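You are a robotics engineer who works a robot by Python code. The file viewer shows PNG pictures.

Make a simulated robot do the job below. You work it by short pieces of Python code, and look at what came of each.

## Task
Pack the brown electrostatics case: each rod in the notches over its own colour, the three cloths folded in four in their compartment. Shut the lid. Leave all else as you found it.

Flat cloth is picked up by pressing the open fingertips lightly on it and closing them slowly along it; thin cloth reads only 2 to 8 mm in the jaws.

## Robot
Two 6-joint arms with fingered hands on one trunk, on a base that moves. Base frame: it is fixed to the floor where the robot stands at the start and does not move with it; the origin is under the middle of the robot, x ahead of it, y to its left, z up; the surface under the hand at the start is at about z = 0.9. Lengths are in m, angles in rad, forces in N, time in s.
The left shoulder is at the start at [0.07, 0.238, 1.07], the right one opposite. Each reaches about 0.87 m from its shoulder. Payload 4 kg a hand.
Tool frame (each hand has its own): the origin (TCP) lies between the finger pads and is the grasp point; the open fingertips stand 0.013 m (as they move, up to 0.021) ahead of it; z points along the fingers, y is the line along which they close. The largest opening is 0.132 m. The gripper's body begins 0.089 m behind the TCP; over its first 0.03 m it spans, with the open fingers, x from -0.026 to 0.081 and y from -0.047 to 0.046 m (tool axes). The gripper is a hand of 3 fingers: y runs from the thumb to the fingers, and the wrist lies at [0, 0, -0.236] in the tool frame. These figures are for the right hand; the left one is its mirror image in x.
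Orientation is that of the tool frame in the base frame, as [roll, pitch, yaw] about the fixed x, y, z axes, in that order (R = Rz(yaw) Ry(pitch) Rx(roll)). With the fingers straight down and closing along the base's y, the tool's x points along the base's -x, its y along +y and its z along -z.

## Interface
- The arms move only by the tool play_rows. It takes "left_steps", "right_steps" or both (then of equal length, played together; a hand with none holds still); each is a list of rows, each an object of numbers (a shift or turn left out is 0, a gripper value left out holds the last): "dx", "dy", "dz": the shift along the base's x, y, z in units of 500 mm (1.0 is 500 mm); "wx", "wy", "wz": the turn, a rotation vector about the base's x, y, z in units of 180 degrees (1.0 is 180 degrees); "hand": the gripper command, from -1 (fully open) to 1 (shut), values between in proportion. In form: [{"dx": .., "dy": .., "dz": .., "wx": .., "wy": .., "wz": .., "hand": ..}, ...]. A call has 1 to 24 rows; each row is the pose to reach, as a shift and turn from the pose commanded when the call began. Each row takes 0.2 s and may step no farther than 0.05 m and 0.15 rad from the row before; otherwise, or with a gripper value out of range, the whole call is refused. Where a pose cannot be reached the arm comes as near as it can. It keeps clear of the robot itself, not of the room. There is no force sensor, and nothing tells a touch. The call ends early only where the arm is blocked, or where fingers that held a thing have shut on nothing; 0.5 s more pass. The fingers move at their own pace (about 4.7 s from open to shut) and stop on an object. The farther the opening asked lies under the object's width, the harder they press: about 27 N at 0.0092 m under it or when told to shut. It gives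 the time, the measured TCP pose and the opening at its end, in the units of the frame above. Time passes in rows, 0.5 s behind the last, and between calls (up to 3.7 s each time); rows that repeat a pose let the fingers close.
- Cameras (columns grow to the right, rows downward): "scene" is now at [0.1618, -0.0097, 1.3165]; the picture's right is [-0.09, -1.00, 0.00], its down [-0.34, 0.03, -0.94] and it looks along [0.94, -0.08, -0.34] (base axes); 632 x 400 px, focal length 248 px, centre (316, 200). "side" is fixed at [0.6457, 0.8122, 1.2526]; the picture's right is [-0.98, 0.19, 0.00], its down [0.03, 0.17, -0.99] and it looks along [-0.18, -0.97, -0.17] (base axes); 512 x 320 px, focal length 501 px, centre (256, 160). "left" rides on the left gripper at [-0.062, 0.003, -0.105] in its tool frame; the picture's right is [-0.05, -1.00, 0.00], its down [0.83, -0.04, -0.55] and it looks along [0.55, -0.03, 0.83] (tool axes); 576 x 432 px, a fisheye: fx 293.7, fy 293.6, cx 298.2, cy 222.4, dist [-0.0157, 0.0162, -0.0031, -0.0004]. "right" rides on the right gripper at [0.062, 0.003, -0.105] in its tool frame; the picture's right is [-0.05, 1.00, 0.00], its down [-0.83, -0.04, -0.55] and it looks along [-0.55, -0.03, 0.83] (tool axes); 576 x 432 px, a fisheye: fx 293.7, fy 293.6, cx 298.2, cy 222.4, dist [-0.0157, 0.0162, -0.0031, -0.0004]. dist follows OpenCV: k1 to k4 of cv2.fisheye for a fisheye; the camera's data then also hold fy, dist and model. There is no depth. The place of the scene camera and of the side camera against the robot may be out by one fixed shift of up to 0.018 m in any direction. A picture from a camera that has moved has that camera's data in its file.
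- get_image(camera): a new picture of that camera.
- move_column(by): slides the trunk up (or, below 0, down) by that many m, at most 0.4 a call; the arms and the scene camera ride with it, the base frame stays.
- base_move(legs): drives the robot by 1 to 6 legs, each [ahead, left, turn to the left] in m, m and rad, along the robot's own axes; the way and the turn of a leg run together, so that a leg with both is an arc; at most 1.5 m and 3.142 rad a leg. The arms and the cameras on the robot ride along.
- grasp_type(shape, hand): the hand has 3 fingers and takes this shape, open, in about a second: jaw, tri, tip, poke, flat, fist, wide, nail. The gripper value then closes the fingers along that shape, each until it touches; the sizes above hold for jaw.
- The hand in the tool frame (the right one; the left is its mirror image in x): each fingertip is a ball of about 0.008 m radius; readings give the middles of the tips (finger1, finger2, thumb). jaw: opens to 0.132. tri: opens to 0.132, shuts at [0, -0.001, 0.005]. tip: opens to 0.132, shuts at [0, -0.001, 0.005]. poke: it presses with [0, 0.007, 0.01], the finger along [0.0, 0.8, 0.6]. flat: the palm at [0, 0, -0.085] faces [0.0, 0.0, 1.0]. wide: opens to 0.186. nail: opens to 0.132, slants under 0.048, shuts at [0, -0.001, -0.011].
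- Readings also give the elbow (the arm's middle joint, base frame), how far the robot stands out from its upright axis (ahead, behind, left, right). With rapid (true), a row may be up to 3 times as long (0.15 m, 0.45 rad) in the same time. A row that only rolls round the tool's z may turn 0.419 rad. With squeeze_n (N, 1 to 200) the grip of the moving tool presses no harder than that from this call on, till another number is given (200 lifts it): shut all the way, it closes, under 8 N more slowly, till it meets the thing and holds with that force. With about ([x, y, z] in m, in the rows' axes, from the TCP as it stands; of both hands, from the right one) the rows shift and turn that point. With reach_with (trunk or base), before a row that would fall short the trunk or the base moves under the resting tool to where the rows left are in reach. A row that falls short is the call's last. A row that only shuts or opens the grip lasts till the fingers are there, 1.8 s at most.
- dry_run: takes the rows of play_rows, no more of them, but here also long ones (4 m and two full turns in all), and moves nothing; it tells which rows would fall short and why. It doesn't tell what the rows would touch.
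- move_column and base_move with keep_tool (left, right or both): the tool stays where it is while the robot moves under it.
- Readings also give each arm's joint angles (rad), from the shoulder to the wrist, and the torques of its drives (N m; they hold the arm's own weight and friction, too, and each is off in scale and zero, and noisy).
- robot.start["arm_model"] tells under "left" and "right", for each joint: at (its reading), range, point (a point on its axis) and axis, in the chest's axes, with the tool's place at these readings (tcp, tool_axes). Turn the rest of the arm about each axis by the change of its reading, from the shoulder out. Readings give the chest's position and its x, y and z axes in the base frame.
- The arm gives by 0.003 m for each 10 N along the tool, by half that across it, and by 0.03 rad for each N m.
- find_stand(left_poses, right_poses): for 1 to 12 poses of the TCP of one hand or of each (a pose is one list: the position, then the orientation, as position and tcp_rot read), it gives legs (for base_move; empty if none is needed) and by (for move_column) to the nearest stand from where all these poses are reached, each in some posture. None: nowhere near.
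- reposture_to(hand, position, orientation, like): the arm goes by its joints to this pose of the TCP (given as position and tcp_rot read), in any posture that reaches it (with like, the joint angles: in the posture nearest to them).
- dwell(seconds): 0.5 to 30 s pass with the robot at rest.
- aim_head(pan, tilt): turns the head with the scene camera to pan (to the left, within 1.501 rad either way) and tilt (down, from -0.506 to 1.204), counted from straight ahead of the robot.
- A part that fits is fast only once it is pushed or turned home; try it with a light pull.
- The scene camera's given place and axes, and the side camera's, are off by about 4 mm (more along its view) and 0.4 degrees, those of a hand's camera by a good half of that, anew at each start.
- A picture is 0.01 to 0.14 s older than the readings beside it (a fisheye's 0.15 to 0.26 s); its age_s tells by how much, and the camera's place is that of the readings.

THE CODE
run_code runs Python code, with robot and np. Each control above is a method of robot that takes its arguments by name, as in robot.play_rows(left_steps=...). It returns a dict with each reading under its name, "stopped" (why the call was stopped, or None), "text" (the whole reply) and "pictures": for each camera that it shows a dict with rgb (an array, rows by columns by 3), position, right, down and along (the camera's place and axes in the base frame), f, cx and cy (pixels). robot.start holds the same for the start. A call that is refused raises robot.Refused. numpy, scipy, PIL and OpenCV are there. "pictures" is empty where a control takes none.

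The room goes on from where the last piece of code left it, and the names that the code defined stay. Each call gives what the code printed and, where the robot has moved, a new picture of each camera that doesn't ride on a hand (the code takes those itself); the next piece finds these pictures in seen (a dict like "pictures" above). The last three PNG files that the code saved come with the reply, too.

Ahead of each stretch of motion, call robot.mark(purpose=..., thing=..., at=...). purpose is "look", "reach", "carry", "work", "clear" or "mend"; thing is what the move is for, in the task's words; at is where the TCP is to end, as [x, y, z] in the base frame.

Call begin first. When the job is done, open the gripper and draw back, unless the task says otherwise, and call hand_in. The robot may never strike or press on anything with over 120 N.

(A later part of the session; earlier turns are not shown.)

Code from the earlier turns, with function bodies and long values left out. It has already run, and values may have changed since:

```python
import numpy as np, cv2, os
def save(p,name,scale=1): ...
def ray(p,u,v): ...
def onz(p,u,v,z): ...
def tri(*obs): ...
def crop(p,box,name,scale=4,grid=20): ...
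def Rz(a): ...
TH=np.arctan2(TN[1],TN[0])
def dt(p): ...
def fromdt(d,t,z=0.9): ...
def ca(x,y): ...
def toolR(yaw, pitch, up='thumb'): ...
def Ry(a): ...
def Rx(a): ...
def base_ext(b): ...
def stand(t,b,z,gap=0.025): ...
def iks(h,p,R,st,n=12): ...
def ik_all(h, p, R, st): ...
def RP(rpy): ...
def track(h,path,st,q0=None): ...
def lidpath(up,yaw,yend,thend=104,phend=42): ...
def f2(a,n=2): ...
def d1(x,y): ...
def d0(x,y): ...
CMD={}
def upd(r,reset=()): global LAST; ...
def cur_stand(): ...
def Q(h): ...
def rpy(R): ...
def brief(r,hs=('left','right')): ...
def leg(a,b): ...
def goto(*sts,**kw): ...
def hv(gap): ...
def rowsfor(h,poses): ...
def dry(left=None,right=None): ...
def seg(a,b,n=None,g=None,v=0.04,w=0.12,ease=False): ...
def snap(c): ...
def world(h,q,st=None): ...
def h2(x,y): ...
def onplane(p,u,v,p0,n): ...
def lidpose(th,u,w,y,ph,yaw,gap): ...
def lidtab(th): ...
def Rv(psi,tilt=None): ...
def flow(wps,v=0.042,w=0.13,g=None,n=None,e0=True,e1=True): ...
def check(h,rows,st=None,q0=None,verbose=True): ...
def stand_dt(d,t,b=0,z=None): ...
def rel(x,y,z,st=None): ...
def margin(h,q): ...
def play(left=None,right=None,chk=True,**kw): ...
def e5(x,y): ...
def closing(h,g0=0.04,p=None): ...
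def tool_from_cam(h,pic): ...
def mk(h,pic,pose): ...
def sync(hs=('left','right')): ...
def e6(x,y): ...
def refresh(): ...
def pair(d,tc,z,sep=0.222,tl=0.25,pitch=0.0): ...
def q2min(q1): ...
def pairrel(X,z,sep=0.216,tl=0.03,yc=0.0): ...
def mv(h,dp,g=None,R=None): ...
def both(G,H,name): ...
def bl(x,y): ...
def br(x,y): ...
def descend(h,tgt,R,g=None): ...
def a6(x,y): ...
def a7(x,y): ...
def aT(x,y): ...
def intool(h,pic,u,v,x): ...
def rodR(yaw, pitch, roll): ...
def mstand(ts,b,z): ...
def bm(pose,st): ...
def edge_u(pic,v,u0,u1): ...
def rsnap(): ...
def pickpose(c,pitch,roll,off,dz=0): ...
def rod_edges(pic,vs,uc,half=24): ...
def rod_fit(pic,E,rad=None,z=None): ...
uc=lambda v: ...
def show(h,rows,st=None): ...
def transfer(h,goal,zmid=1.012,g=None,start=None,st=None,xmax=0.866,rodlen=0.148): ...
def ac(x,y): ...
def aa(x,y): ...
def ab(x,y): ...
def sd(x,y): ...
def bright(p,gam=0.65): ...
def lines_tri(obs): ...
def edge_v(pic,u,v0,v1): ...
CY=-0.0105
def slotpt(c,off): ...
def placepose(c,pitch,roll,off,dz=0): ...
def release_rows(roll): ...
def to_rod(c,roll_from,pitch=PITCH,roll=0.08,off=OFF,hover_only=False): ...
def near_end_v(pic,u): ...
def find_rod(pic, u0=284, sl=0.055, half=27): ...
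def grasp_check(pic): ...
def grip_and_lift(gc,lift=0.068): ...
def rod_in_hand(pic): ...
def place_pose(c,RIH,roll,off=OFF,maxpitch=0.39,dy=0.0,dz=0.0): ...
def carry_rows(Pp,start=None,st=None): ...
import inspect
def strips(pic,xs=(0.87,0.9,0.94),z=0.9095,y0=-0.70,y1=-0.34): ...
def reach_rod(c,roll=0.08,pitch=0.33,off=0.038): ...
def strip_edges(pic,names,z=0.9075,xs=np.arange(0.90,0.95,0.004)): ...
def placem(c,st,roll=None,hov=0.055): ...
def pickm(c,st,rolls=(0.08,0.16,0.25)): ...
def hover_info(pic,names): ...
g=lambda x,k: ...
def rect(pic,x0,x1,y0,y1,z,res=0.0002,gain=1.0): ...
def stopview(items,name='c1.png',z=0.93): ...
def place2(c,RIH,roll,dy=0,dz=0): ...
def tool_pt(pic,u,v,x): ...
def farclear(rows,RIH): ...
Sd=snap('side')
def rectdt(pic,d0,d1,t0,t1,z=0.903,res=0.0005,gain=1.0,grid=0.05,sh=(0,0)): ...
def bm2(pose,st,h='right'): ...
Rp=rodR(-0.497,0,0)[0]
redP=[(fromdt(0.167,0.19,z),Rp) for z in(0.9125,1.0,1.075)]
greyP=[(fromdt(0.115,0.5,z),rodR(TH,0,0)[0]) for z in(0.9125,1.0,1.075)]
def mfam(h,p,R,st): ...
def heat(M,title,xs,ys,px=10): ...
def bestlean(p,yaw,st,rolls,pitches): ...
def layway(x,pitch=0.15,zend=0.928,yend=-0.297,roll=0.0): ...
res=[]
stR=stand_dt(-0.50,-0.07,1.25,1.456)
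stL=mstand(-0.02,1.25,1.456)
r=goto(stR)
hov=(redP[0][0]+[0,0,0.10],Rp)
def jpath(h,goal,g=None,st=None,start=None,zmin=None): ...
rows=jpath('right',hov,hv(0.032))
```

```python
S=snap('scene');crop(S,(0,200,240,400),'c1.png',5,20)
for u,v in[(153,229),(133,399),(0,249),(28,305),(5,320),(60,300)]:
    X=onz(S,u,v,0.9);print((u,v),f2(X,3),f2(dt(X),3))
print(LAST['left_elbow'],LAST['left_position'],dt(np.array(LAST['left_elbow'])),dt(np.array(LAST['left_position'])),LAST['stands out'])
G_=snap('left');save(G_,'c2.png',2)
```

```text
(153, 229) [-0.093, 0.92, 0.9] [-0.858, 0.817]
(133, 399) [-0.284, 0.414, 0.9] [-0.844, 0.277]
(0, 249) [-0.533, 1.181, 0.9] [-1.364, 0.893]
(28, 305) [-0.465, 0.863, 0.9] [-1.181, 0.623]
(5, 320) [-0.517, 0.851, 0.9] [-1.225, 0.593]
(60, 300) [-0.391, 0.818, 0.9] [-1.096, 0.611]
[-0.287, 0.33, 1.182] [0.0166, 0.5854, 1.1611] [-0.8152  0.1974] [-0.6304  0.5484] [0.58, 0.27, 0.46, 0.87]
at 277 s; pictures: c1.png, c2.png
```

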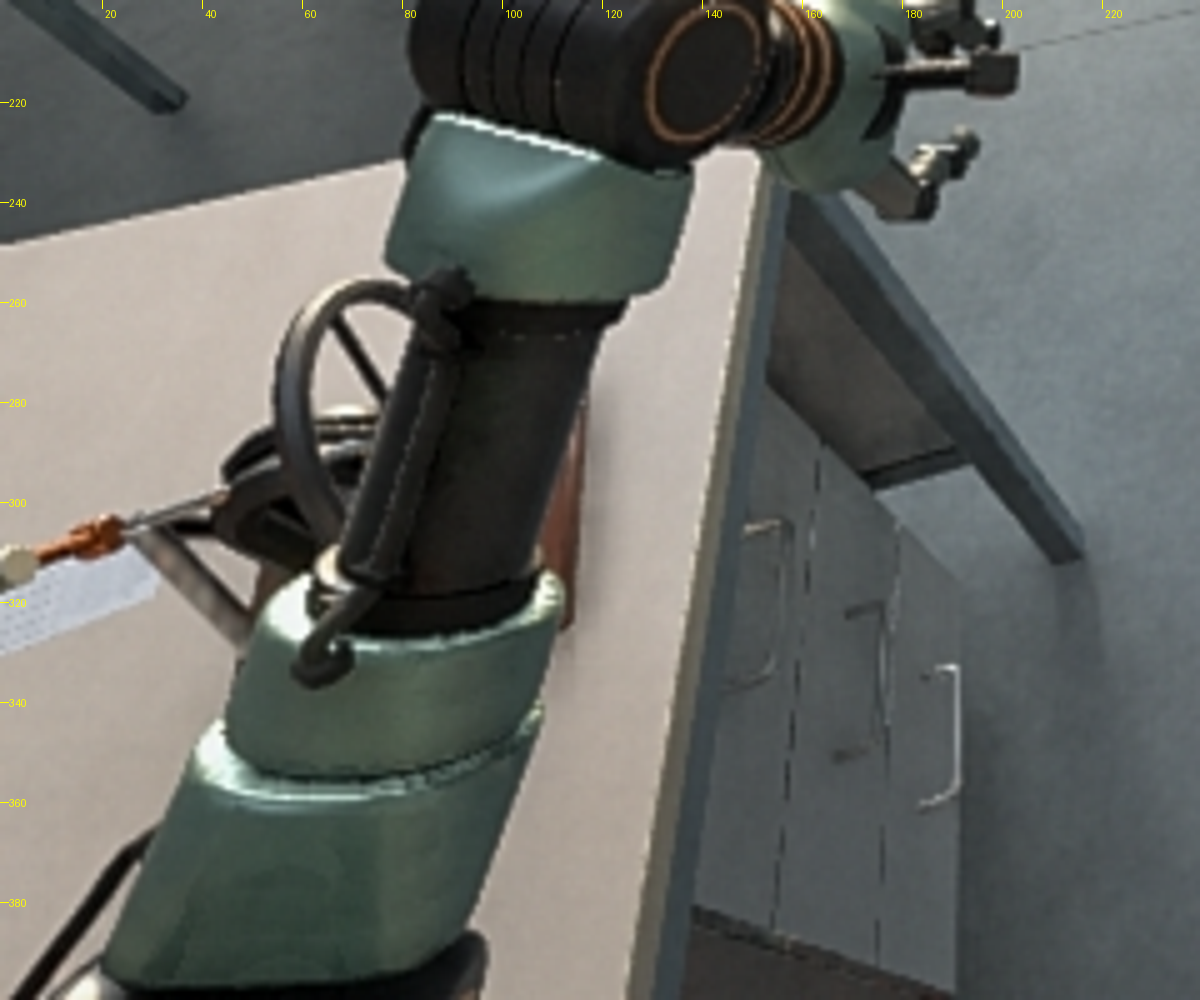

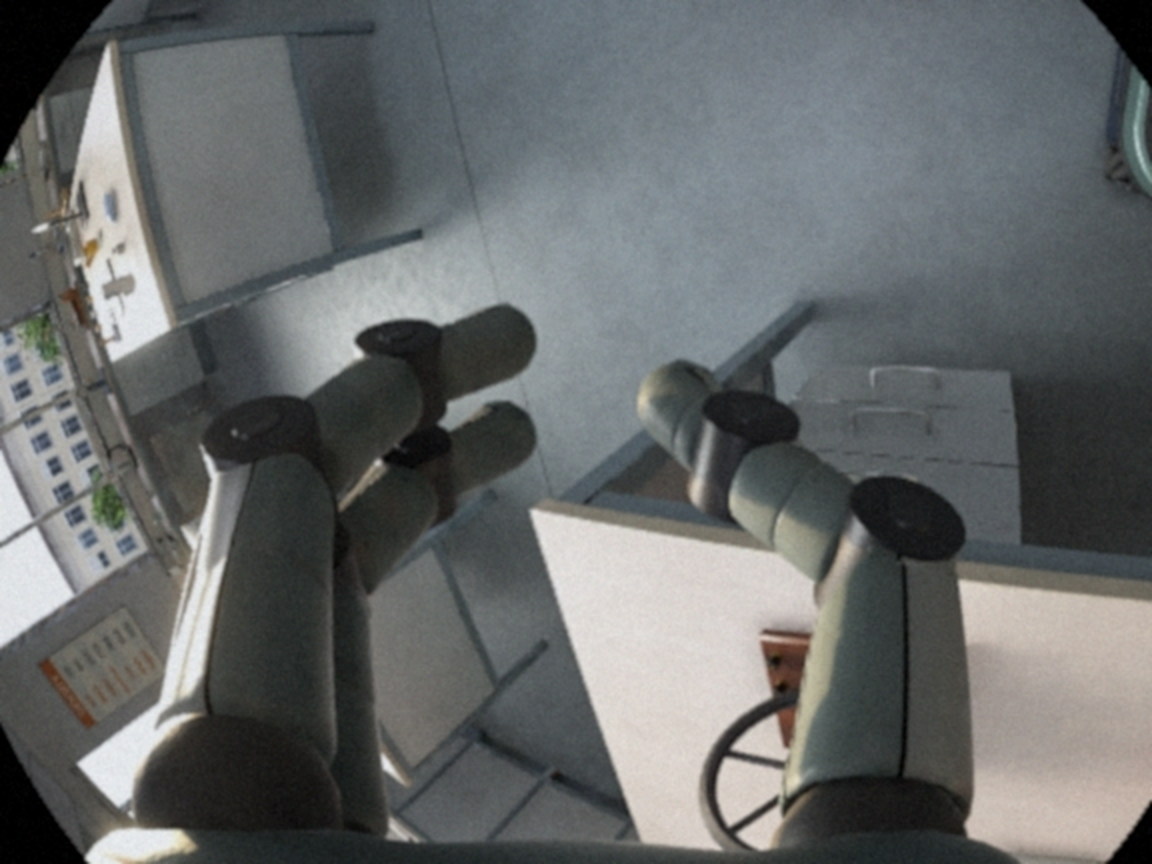

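```python
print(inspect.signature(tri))
def tri2(A,a,B,b):
    o1,o2=np.array(A['position']),np.array(B['position']);d1,d2=ray(A,*a),ray(B,*b)
    s=np.linalg.lstsq(np.c_[d1,-d2],o2-o1,rcond=None)[0];P1,P2=o1+s[0]*d1,o2+s[1]*d2;return (P1+P2)/2,np.linalg.norm(P1-P2)
for nm,a,b in[('corner',(151.5,229.5),(266,255.5)),('board corner',(116.5,280),(380,316))]:
    X,e=tri2(S,a,G_,b);print(nm,f2(X,3),f2(dt(X),3),round(e,3))
for nm,pic,(u,v),z in[('foot',S,(214,311),0),('foot',G_,(404,153),0),('cab',G_,(504,186),0.1),('cab',G_,(406,183),0.1),('cab',S,(191,398),0.1),('edge',G_,(575,290),0.9)]:
    X=onz(pic,u,v,z);print(nm,f2(dt(X),3))
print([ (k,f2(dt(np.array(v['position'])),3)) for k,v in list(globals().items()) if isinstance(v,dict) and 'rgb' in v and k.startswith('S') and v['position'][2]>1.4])
```

```text
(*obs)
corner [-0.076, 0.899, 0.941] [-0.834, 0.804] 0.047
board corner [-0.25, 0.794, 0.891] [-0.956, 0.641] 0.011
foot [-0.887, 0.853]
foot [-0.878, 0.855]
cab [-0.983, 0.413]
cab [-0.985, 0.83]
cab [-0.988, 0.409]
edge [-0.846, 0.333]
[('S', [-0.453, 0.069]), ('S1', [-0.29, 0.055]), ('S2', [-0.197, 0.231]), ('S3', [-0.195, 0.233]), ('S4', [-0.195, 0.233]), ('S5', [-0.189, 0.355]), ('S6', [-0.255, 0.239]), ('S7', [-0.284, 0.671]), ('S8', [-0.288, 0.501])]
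at 277 s; pictures: none, as the robot has not moved
```

```python
r=play(right=rows);brief(r,['right'])
Rr=rsnap();save(Rr,'r.png',2);rectdt(Rr,0.05,0.30,0.02,0.37,res=0.0003,gain=1.2).save('c1.png')
```

```text
right 9 rows, margin 0.25 (8, [0.23, 0.82, 1.32, 0.79, -1.63, 2.75]) max step 0.19 end [0.23, 0.82, 1.32, 0.79, -1.63, 2.75]
t 279.1 stopped: None stand [-0.091, -0.034, 0.86, 1.456]
  right [0.6213, -0.0459, 1.0115] dt [0.1677, 0.1918] err [0.0014, 0.0014, -0.001] rot 0.003 gap 0.0303 q [0.23, 0.82, 1.33, 0.8, -1.63, 2.76] tq [6.0, 10.0, 5.1, 0.1, 0.0, 0.0]
at 279 s; pictures: scene, side, r.png, c1.png
```

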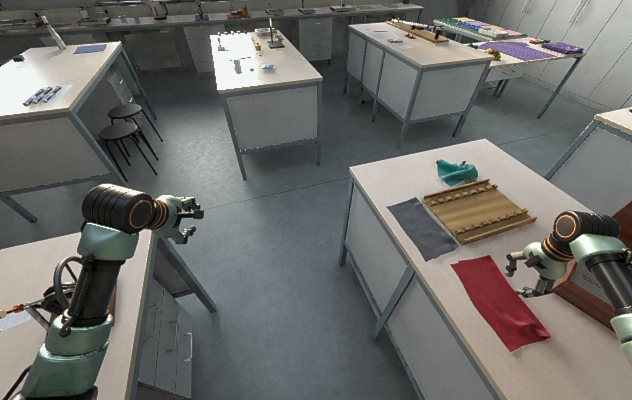

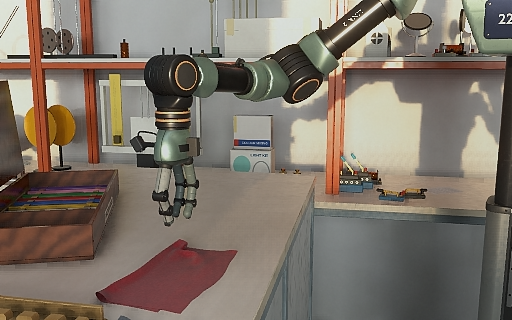

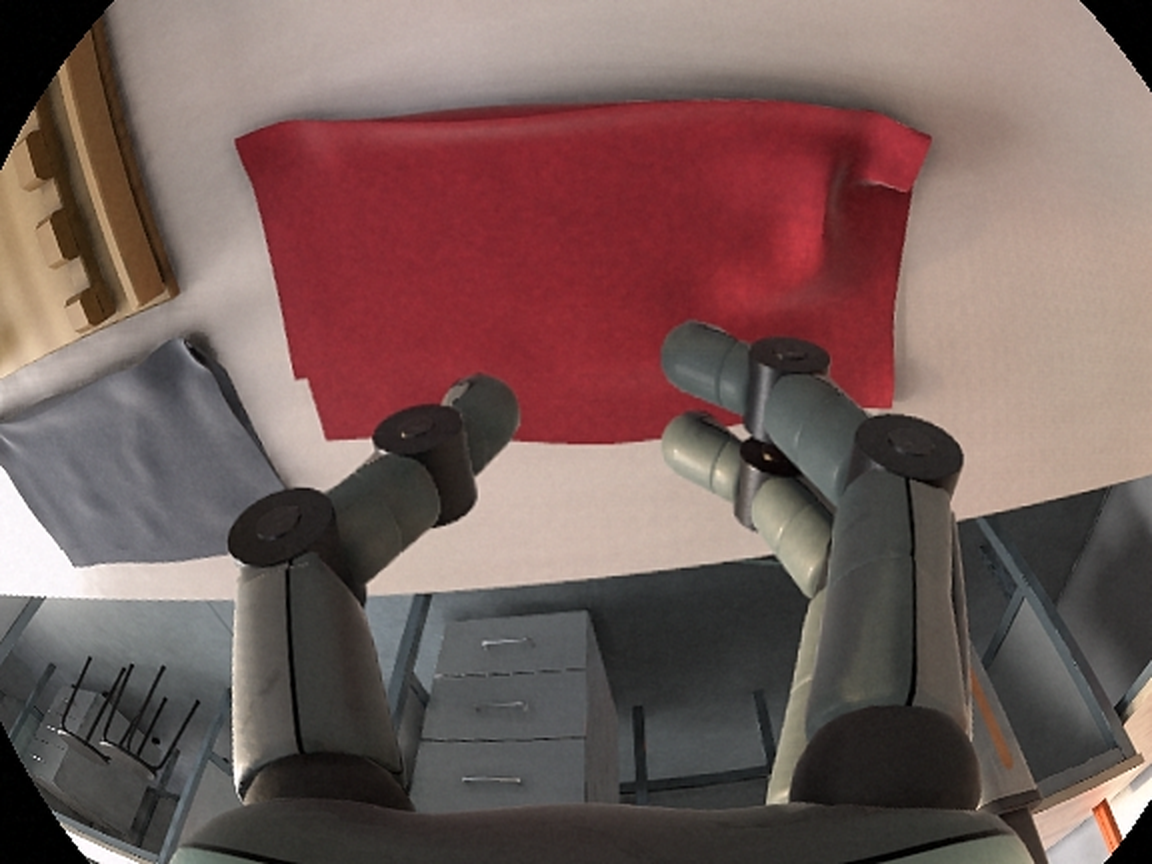

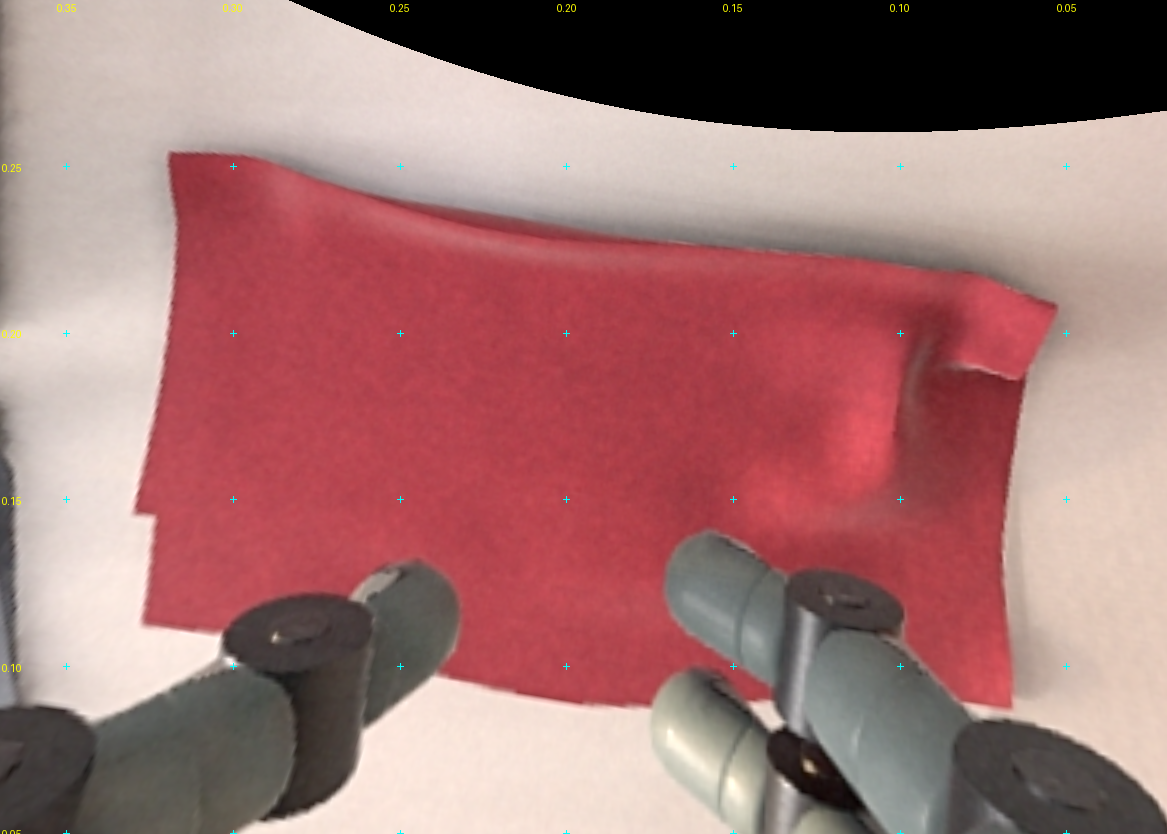

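```python
Rp=rodR(-0.47,0,0)[0];tg=fromdt(0.167,0.194,0.9135)+[-0.001,-0.001,0]
robot.mark(purpose='reach',thing='red cloth',at=[float(x) for x in tg])
r=play(right=descend('right',tg,Rp,hv(0.032)),squeeze_n=200);brief(r,['right'])
robot.mark(purpose='work',thing='red cloth',at=[float(x) for x in tg+[0,0,0.16]])
r=play(right=closing('right',0.032),chk=False);brief(r,['right'])
assert r['right_finger_gap']>0.003
r=play(right=[(tg+[0,0,dz],Rp,1.0) for dz in(0.005,0.017,0.035,0.052,0.06)]);brief(r,['right'])
Rr=rsnap();save(Rr,'r.png',2);Sd=snap('side');crop(Sd,(80,190,260,320),'c2.png',6,20)
```

```text
right 7 rows, margin 0.27 (0, [0.22, 0.8, 1.31, 0.78, -1.61, 2.74]) max step 0.09 end [0.28, 0.65, 1.03, 0.63, -1.42, 2.58]
t 280.8 stopped: None stand [-0.093, -0.034, 0.86, 1.456]
  right [0.6216, -0.0435, 0.9151] dt [0.1671, 0.1941] err [0.0011, 0.001, 0.0016] rot 0.007 gap 0.0308 q [0.29, 0.65, 1.03, 0.62, -1.43, 2.59] tq [6.2, 6.8, 4.1, 0.1, -0.1, -0.0]
t 283.0 stopped: None stand [-0.092, -0.034, 0.86, 1.456]
  right [0.622, -0.0429, 0.9136] dt [0.1673, 0.1948] err [0.0015, 0.0016, 0.0001] rot 0.007 gap 0.0 q [0.29, 0.65, 1.03, 0.62, -1.42, 2.58] tq [5.8, 8.1, 4.5, -0.1, -0.2, 0.0]
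Traceback (most recent call last):
  File "code132", line 6, in <module>
    assert r['right_finger_gap']>0.003
           ^^^^^^^^^^^^^^^^^^^^^^^^^^^
AssertionError
at 283 s; pictures: scene, side
```

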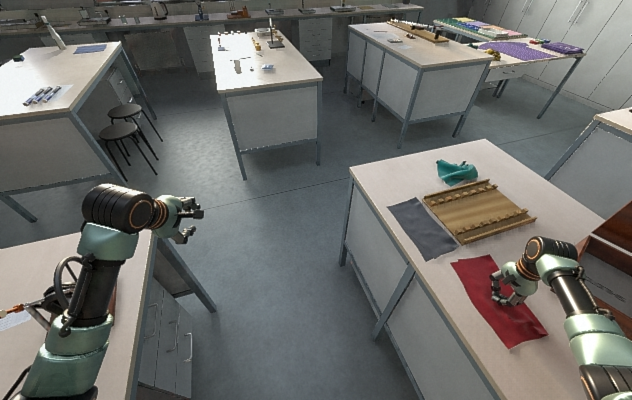

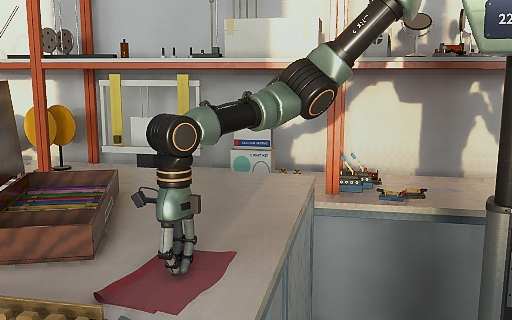

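```python
Rr2=rsnap();save(Rr2,'r.png',2);print(LAST['right_fingertips']);rectdt(Rr2,0.05,0.30,0.02,0.37,res=0.0003,gain=1.2).save('c1.png')
Sd=snap('side');crop(Sd,(80,190,260,320),'c2.png',6,20)
```

```text
[[0.0122, 0.0055, 0.0044], [-0.0117, 0.0051, 0.0041], [0.0004, -0.0051, 0.0019]]
at 283 s; pictures: r.png, c1.png, c2.png
```

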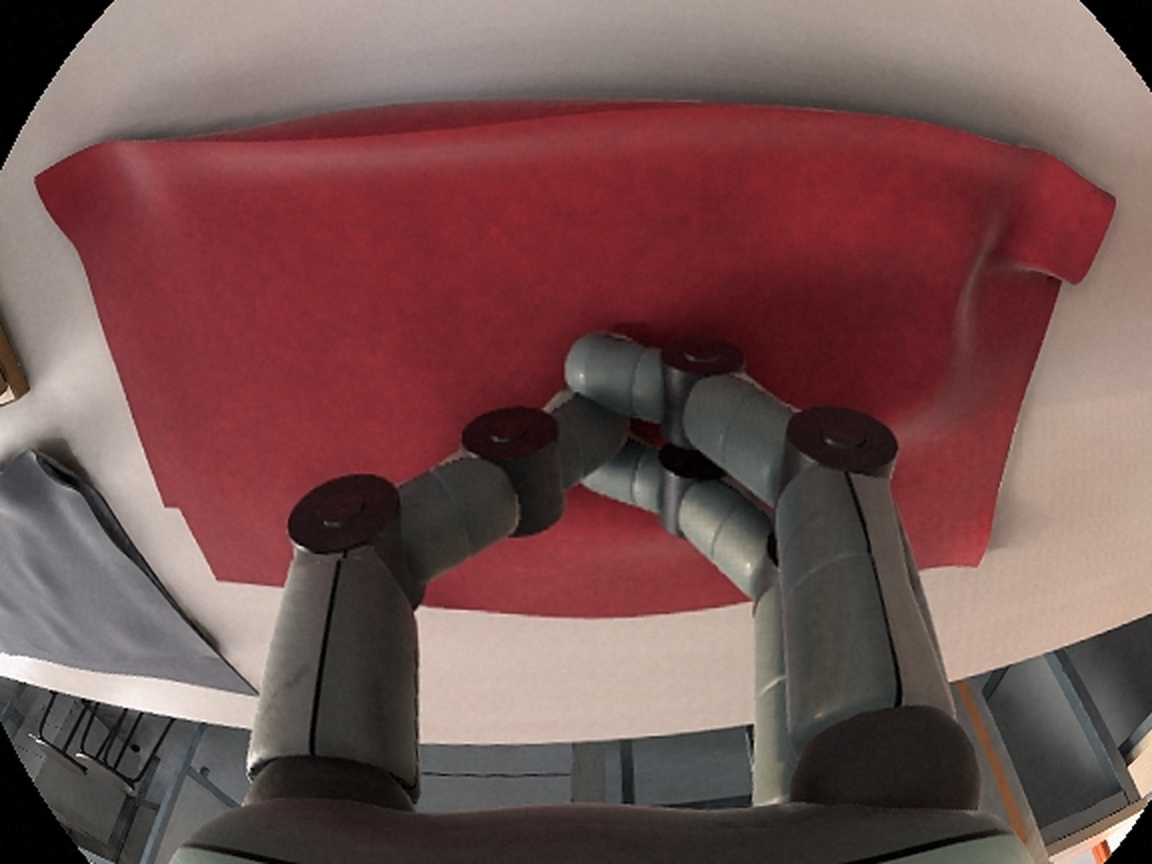

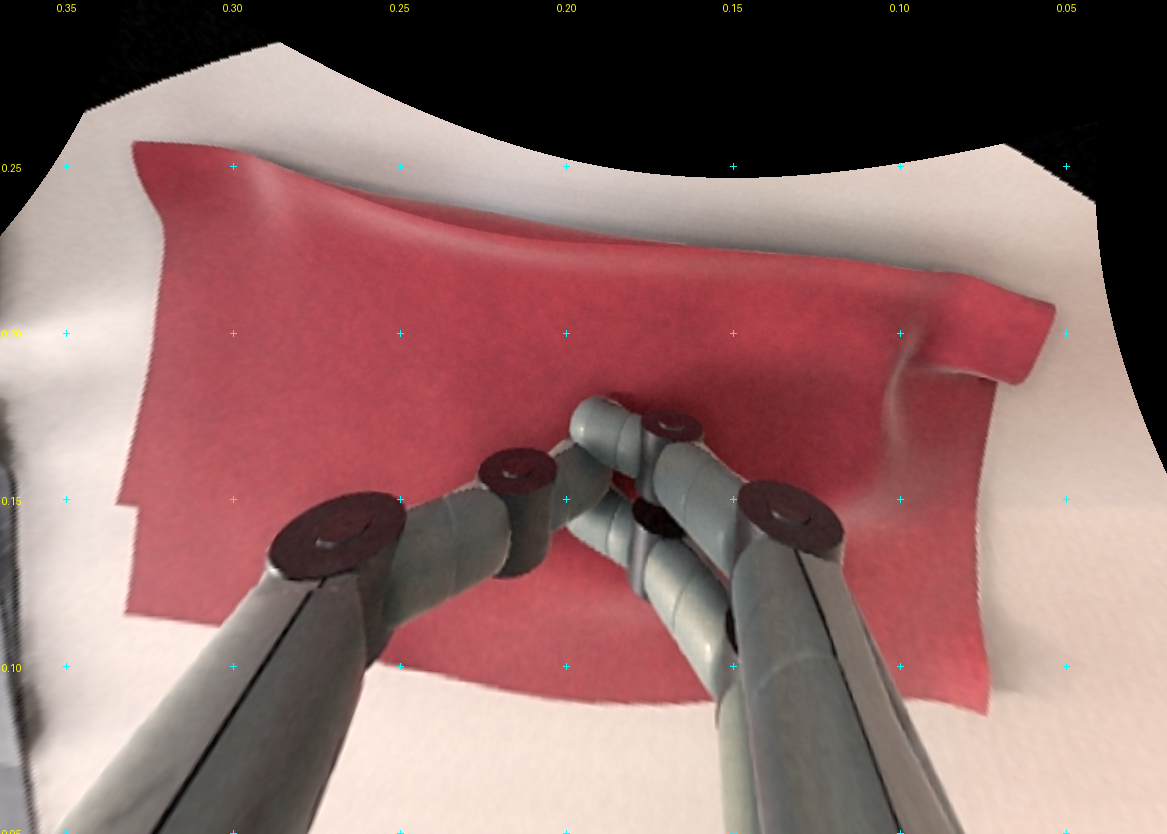

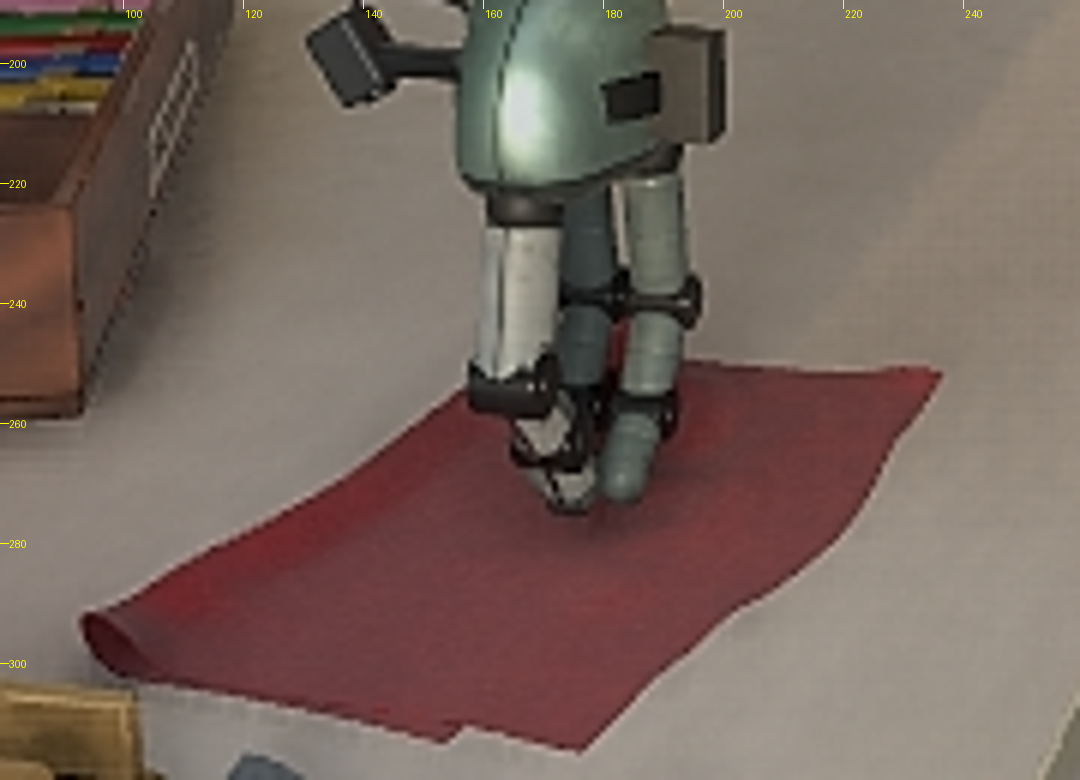

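```python
Rp2=rodR(-0.47,0,0.035)[0];tg2=fromdt(0.167,0.200,0.9235)+[-0.001,-0.001,0]
robot.mark(purpose='mend',thing='red cloth',at=[float(x) for x in tg2-[0,0,0.012]])
r=play(right=[(tg+[0,0,0.007],Rp,1.0),(tg2,Rp2,hv(0.02)),(tg2,Rp2,hv(0.05))],chk=False);brief(r,['right']);print(LAST['right_fingertips'])
Rr2=rsnap();rectdt(Rr2,0.05,0.30,0.02,0.37,res=0.0003,gain=1.2).save('c1.png')
```

```text
t 285.0 stopped: None stand [-0.091, -0.034, 0.86, 1.456]
  right [0.6245, -0.0385, 0.9219] dt [0.1679, 0.1998] err [0.0018, 0.0005, -0.0016] rot 0.0 gap 0.0502 q [0.34, 0.64, 1.0, 0.58, -1.47, 2.57] tq [7.6, 8.3, 5.2, -0.1, -0.0, -0.0]
[[0.0125, 0.0324, 0.0046], [-0.0118, 0.0328, 0.0046], [-0.0003, -0.0344, 0.0038]]
at 285 s; pictures: scene, side, c1.png
```

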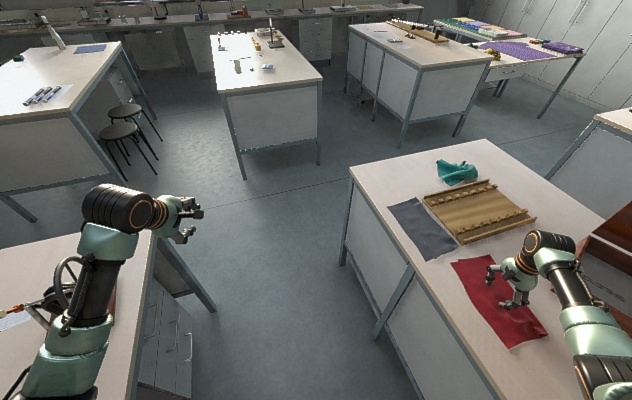

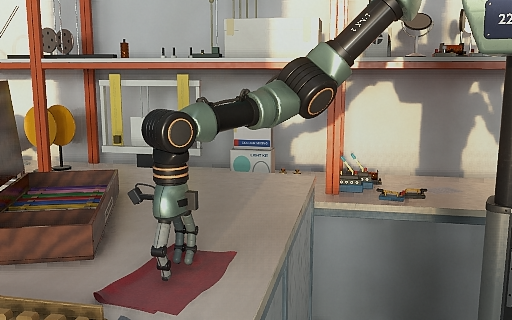

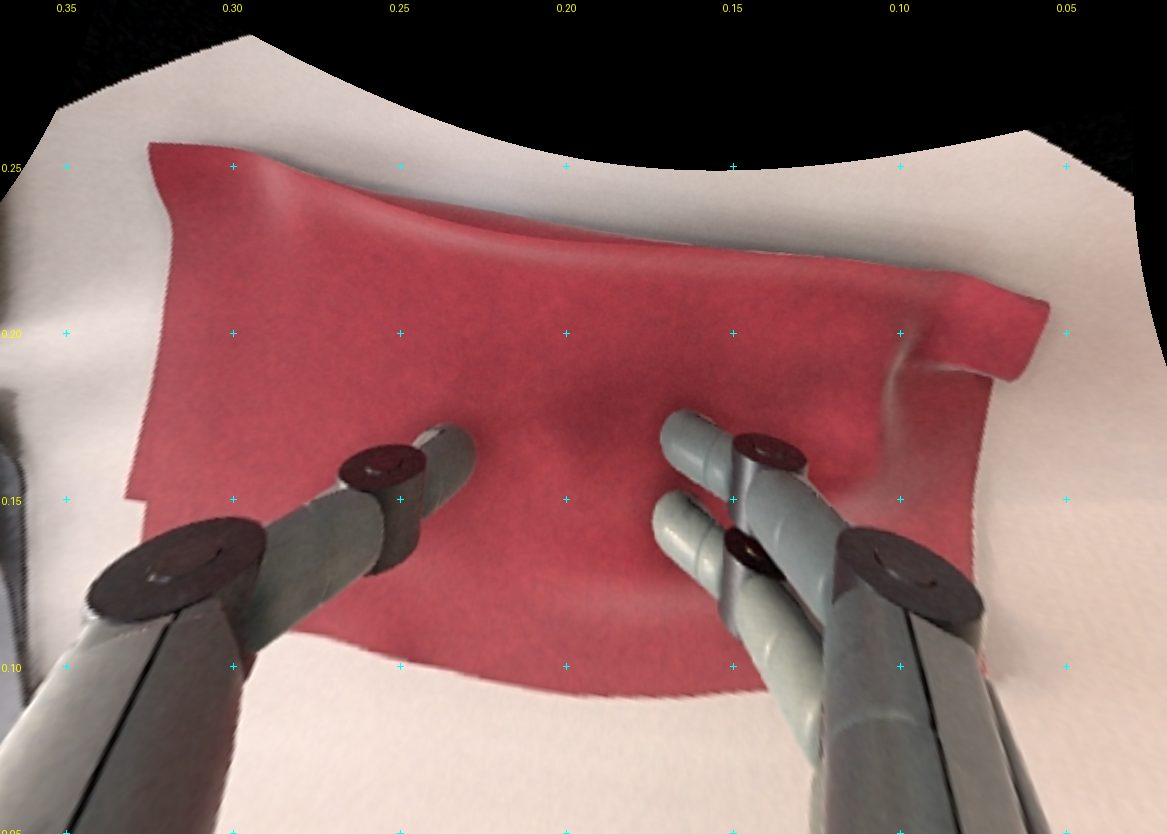

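```python
tg=fromdt(0.167,0.199,0.9105)+[-0.001,-0.0005,0];Rp=Rp2
r=play(right=[(tg+[0,0,dz],Rp,hv(0.05)) for dz in(0.007,0.003,0)],chk=False);brief(r,['right']);print(LAST['right_fingertips'])
robot.mark(purpose='work',thing='red cloth',at=[float(x) for x in tg+[0,0,0.16]])
r=play(right=[(tg,Rp,hv(g_)) for g_ in(0.045,0.04,0.035,0.03,0.025)],chk=False);brief(r,['right']);print(LAST['right_fingertips'])
Rr2=rsnap();save(Rr2,'r.png',2);Sd=snap('side');crop(Sd,(80,190,260,320),'c2.png',6,20)
```

```text
t 286.0 stopped: None stand [-0.094, -0.034, 0.86, 1.456]
  right [0.6246, -0.0376, 0.9143] dt [0.1677, 0.2007] err [0.0023, 0.0018, 0.0038] rot 0.011 gap 0.0502 q [0.35, 0.63, 0.96, 0.57, -1.44, 2.56] tq [4.4, 6.5, 2.8, -0.2, -0.0, 0.0]
[[0.0125, 0.0324, 0.0046], [-0.0118, 0.0328, 0.0046], [-0.001, -0.033, 0.0033]]
t 288.6 stopped: None stand [-0.093, -0.034, 0.86, 1.456]
  right [0.6247, -0.0388, 0.9116] dt [0.1682, 0.1996] err [0.0024, 0.0006, 0.0011] rot 0.003 gap 0.0167 q [0.36, 0.62, 0.95, 0.56, -1.44, 2.56] tq [6.1, 6.4, 4.1, 0.3, 0.0, 0.0]
[[0.0122, 0.0109, 0.0021], [-0.0123, 0.0111, 0.0023], [-0.0002, -0.0086, 0.0007]]
at 289 s; pictures: scene, side, r.png, c2.png
```

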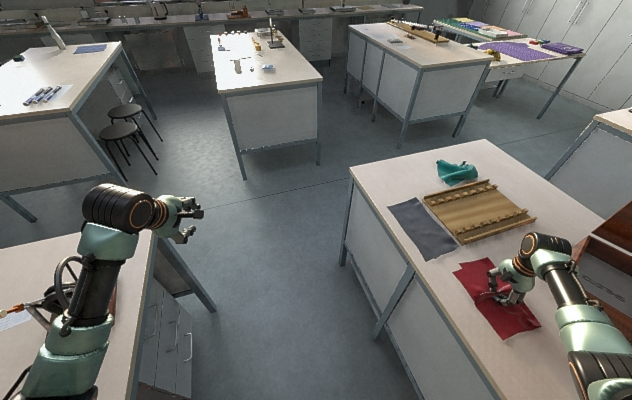

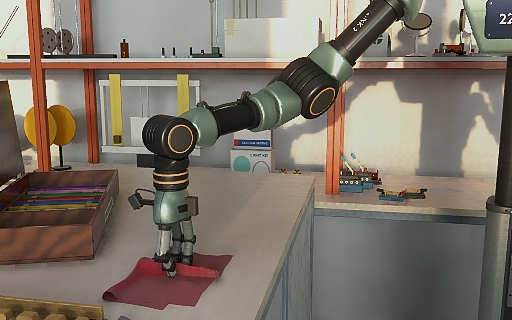

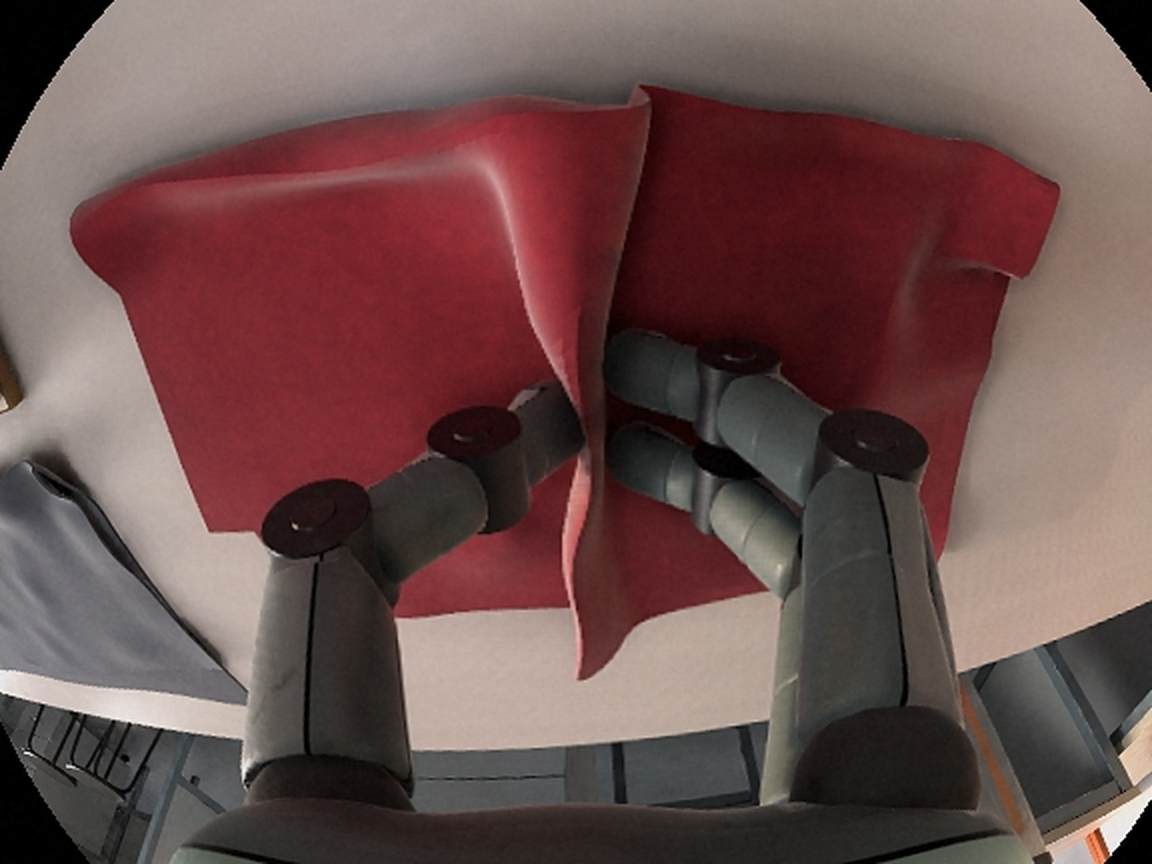

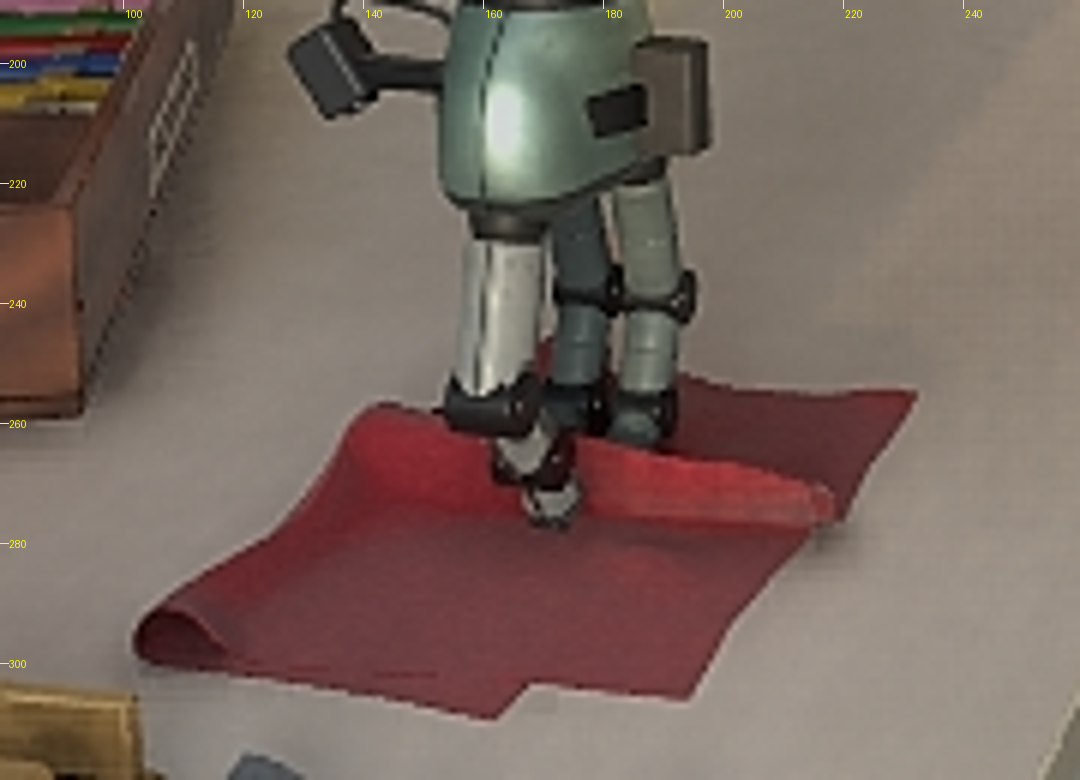

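```python
r=play(right=[(tg,Rp,hv(g_)) for g_ in(0.018,0.01,0,0)],chk=False);brief(r,['right']);print(LAST['right_fingertips'])
r=play(right=[(tg+[0,0,dz],Rp,1.0) for dz in(0.006,0.017,0.032,0.045,0.05)]);brief(r,['right']);print(LAST['right_fingertips'])
Rr=rsnap();save(Rr,'r.png',2);Sd=snap('side');crop(Sd,(80,190,260,320),'c2.png',6,20);S=snap('scene');crop(S,(440,240,560,350),'c1.png',8,20)
```

```text
t 290.4 stopped: None stand [-0.093, -0.034, 0.86, 1.456]
  right [0.6246, -0.0387, 0.9117] dt [0.1681, 0.1997] err [0.0023, 0.0007, 0.0012] rot 0.003 gap 0.0092 q [0.36, 0.62, 0.95, 0.56, -1.44, 2.56] tq [5.6, 6.7, 4.4, 0.3, 0.2, 0.0]
[[0.012, 0.0067, 0.0022], [-0.013, 0.008, 0.0011], [-0.0007, -0.0047, 0.0004]]
right 5 rows, margin 0.37 (4, [0.31, 0.69, 1.14, 0.64, -1.57, 2.63]) max step 0.06 end [0.31, 0.69, 1.14, 0.64, -1.57, 2.63]
t 291.9 stopped: None stand [-0.092, -0.034, 0.86, 1.456]
  right [0.624, -0.0388, 0.9586] dt [0.1676, 0.1994] err [0.0017, 0.0006, -0.0019] rot 0.002 gap 0.0083 q [0.31, 0.69, 1.14, 0.64, -1.57, 2.63] tq [7.5, 8.4, 5.1, -0.1, -0.1, -0.1]
[[0.012, 0.0067, 0.0022], [-0.0124, 0.0073, 0.002], [0.0001, -0.0035, 0.0002]]
at 292 s; pictures: scene, side, r.png, c2.png, c1.png
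```

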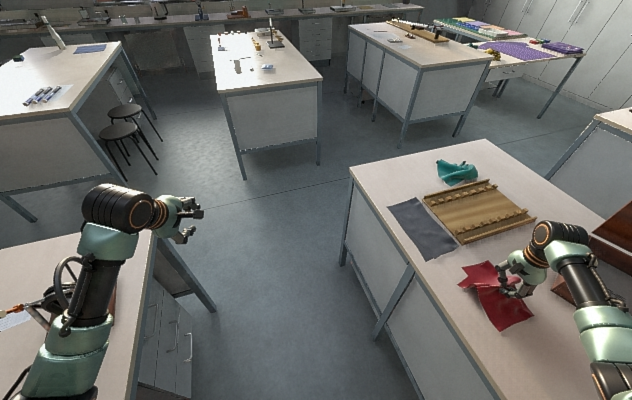

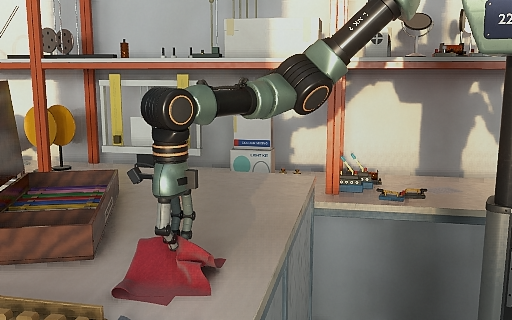

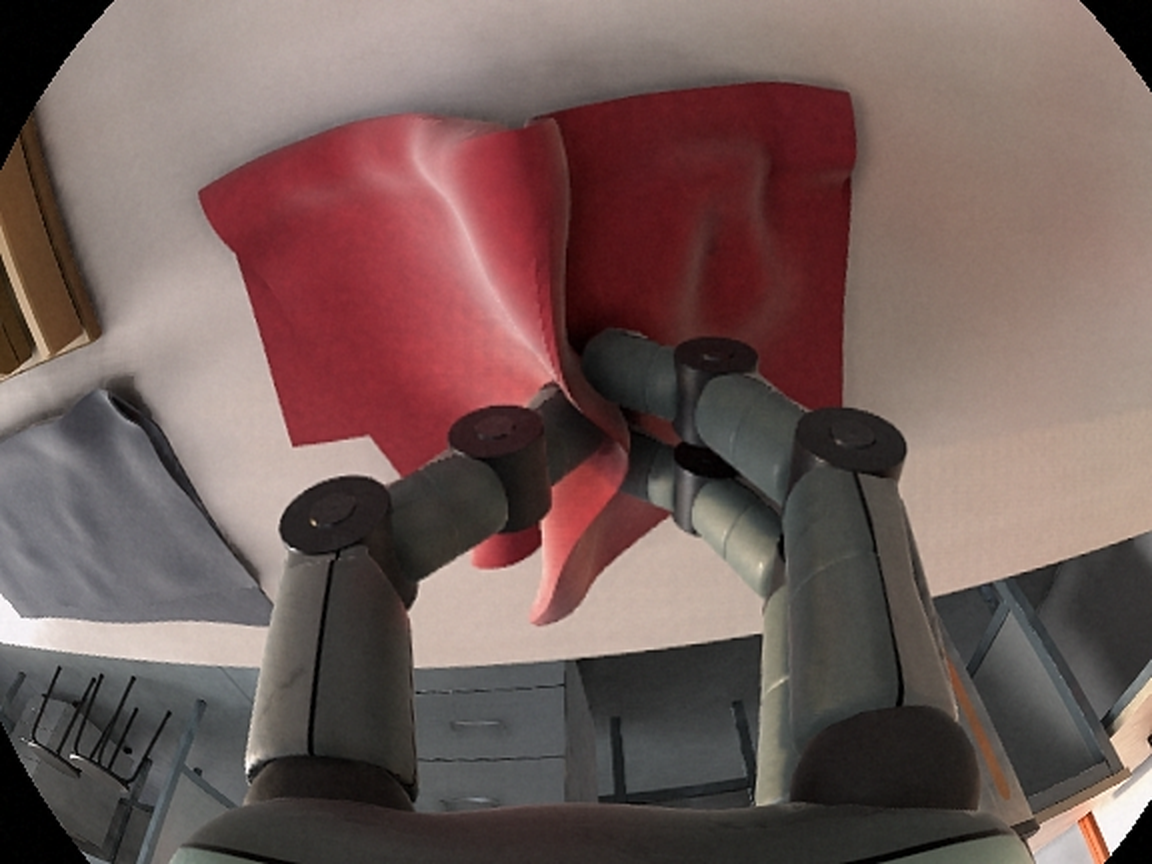

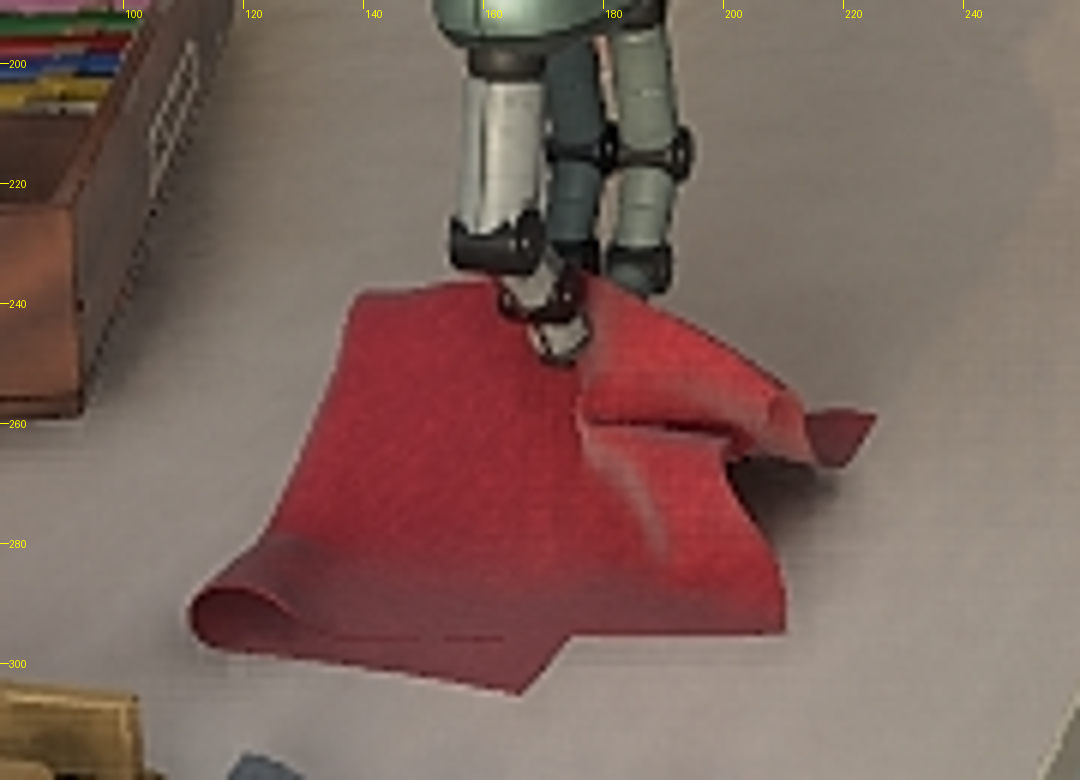

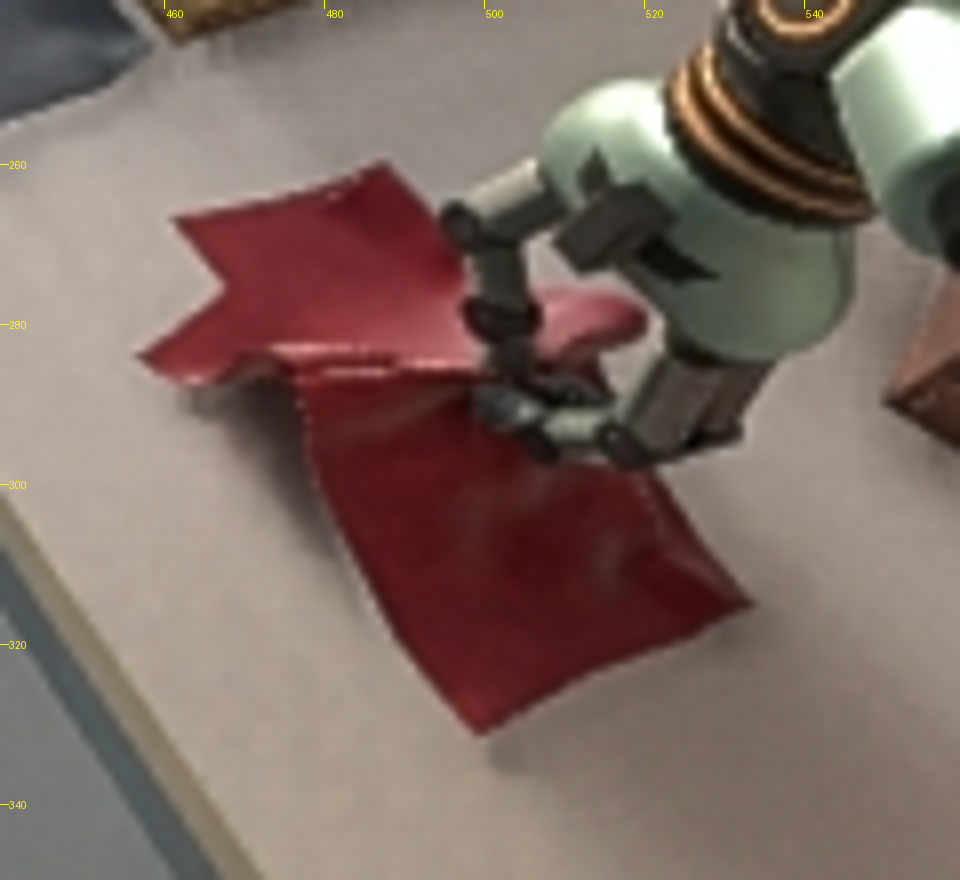

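```python
for u,v in[(476,289),(478,297),(481,306),(470,287),(461.5,266.5),(456.5,284),(499.5,331.5)]: print('scene',(u,v),f2(dt(onz(S,u,v,0.902)),3))
for u,v in[(200.5,267),(204,275),(209,285),(166,305),(210,295),(112,293)]: print('side',(u,v),f2(dt(onz(Sd,u,v,0.902)),3))
for u,v in[(146,222.5),(185,218),(100,96)]: print('hand',(u,v),f2(dt(onz(Rr,u,v,0.902)),3))
print('before',f2(dt(onz(Rr2,103,265.5,0.902)),3))
S_=dict(S);S_['rgb']=g(S['rgb'].astype(float),2.0);crop(S_,(450,265,510,325),'c1.png',16,10)
S_=dict(Sd);S_['rgb']=g(Sd['rgb'].astype(float),2.0);crop(S_,(170,235,235,300),'c2.png',15,10)
S_=dict(Rr);S_['rgb']=g(Rr['rgb'].astype(float),1.5);crop(S_,(190,30,370,330),'c3.png',4,20)
```

```text
scene (476, 289) [0.133, 0.235]
scene (478, 297) [0.12, 0.213]
scene (481, 306) [0.108, 0.188]
scene (470, 287) [0.12, 0.246]
scene (461.5, 266.5) [0.145, 0.313]
scene (456.5, 284) [0.087, 0.268]
scene (499.5, 331.5) [0.104, 0.115]
side (200.5, 267) [0.14, 0.162]
side (204, 275) [0.123, 0.196]
side (209, 285) [0.102, 0.235]
side (166, 305) [0.145, 0.319]
side (210, 295) [0.089, 0.271]
side (112, 293) [0.247, 0.296]
hand (146, 222.5) [0.139, 0.309]
hand (185, 218) [0.138, 0.277]
hand (100, 96) [0.233, 0.308]
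before [0.142, 0.322]
at 292 s; pictures: c1.png, c2.png, c3.png
```

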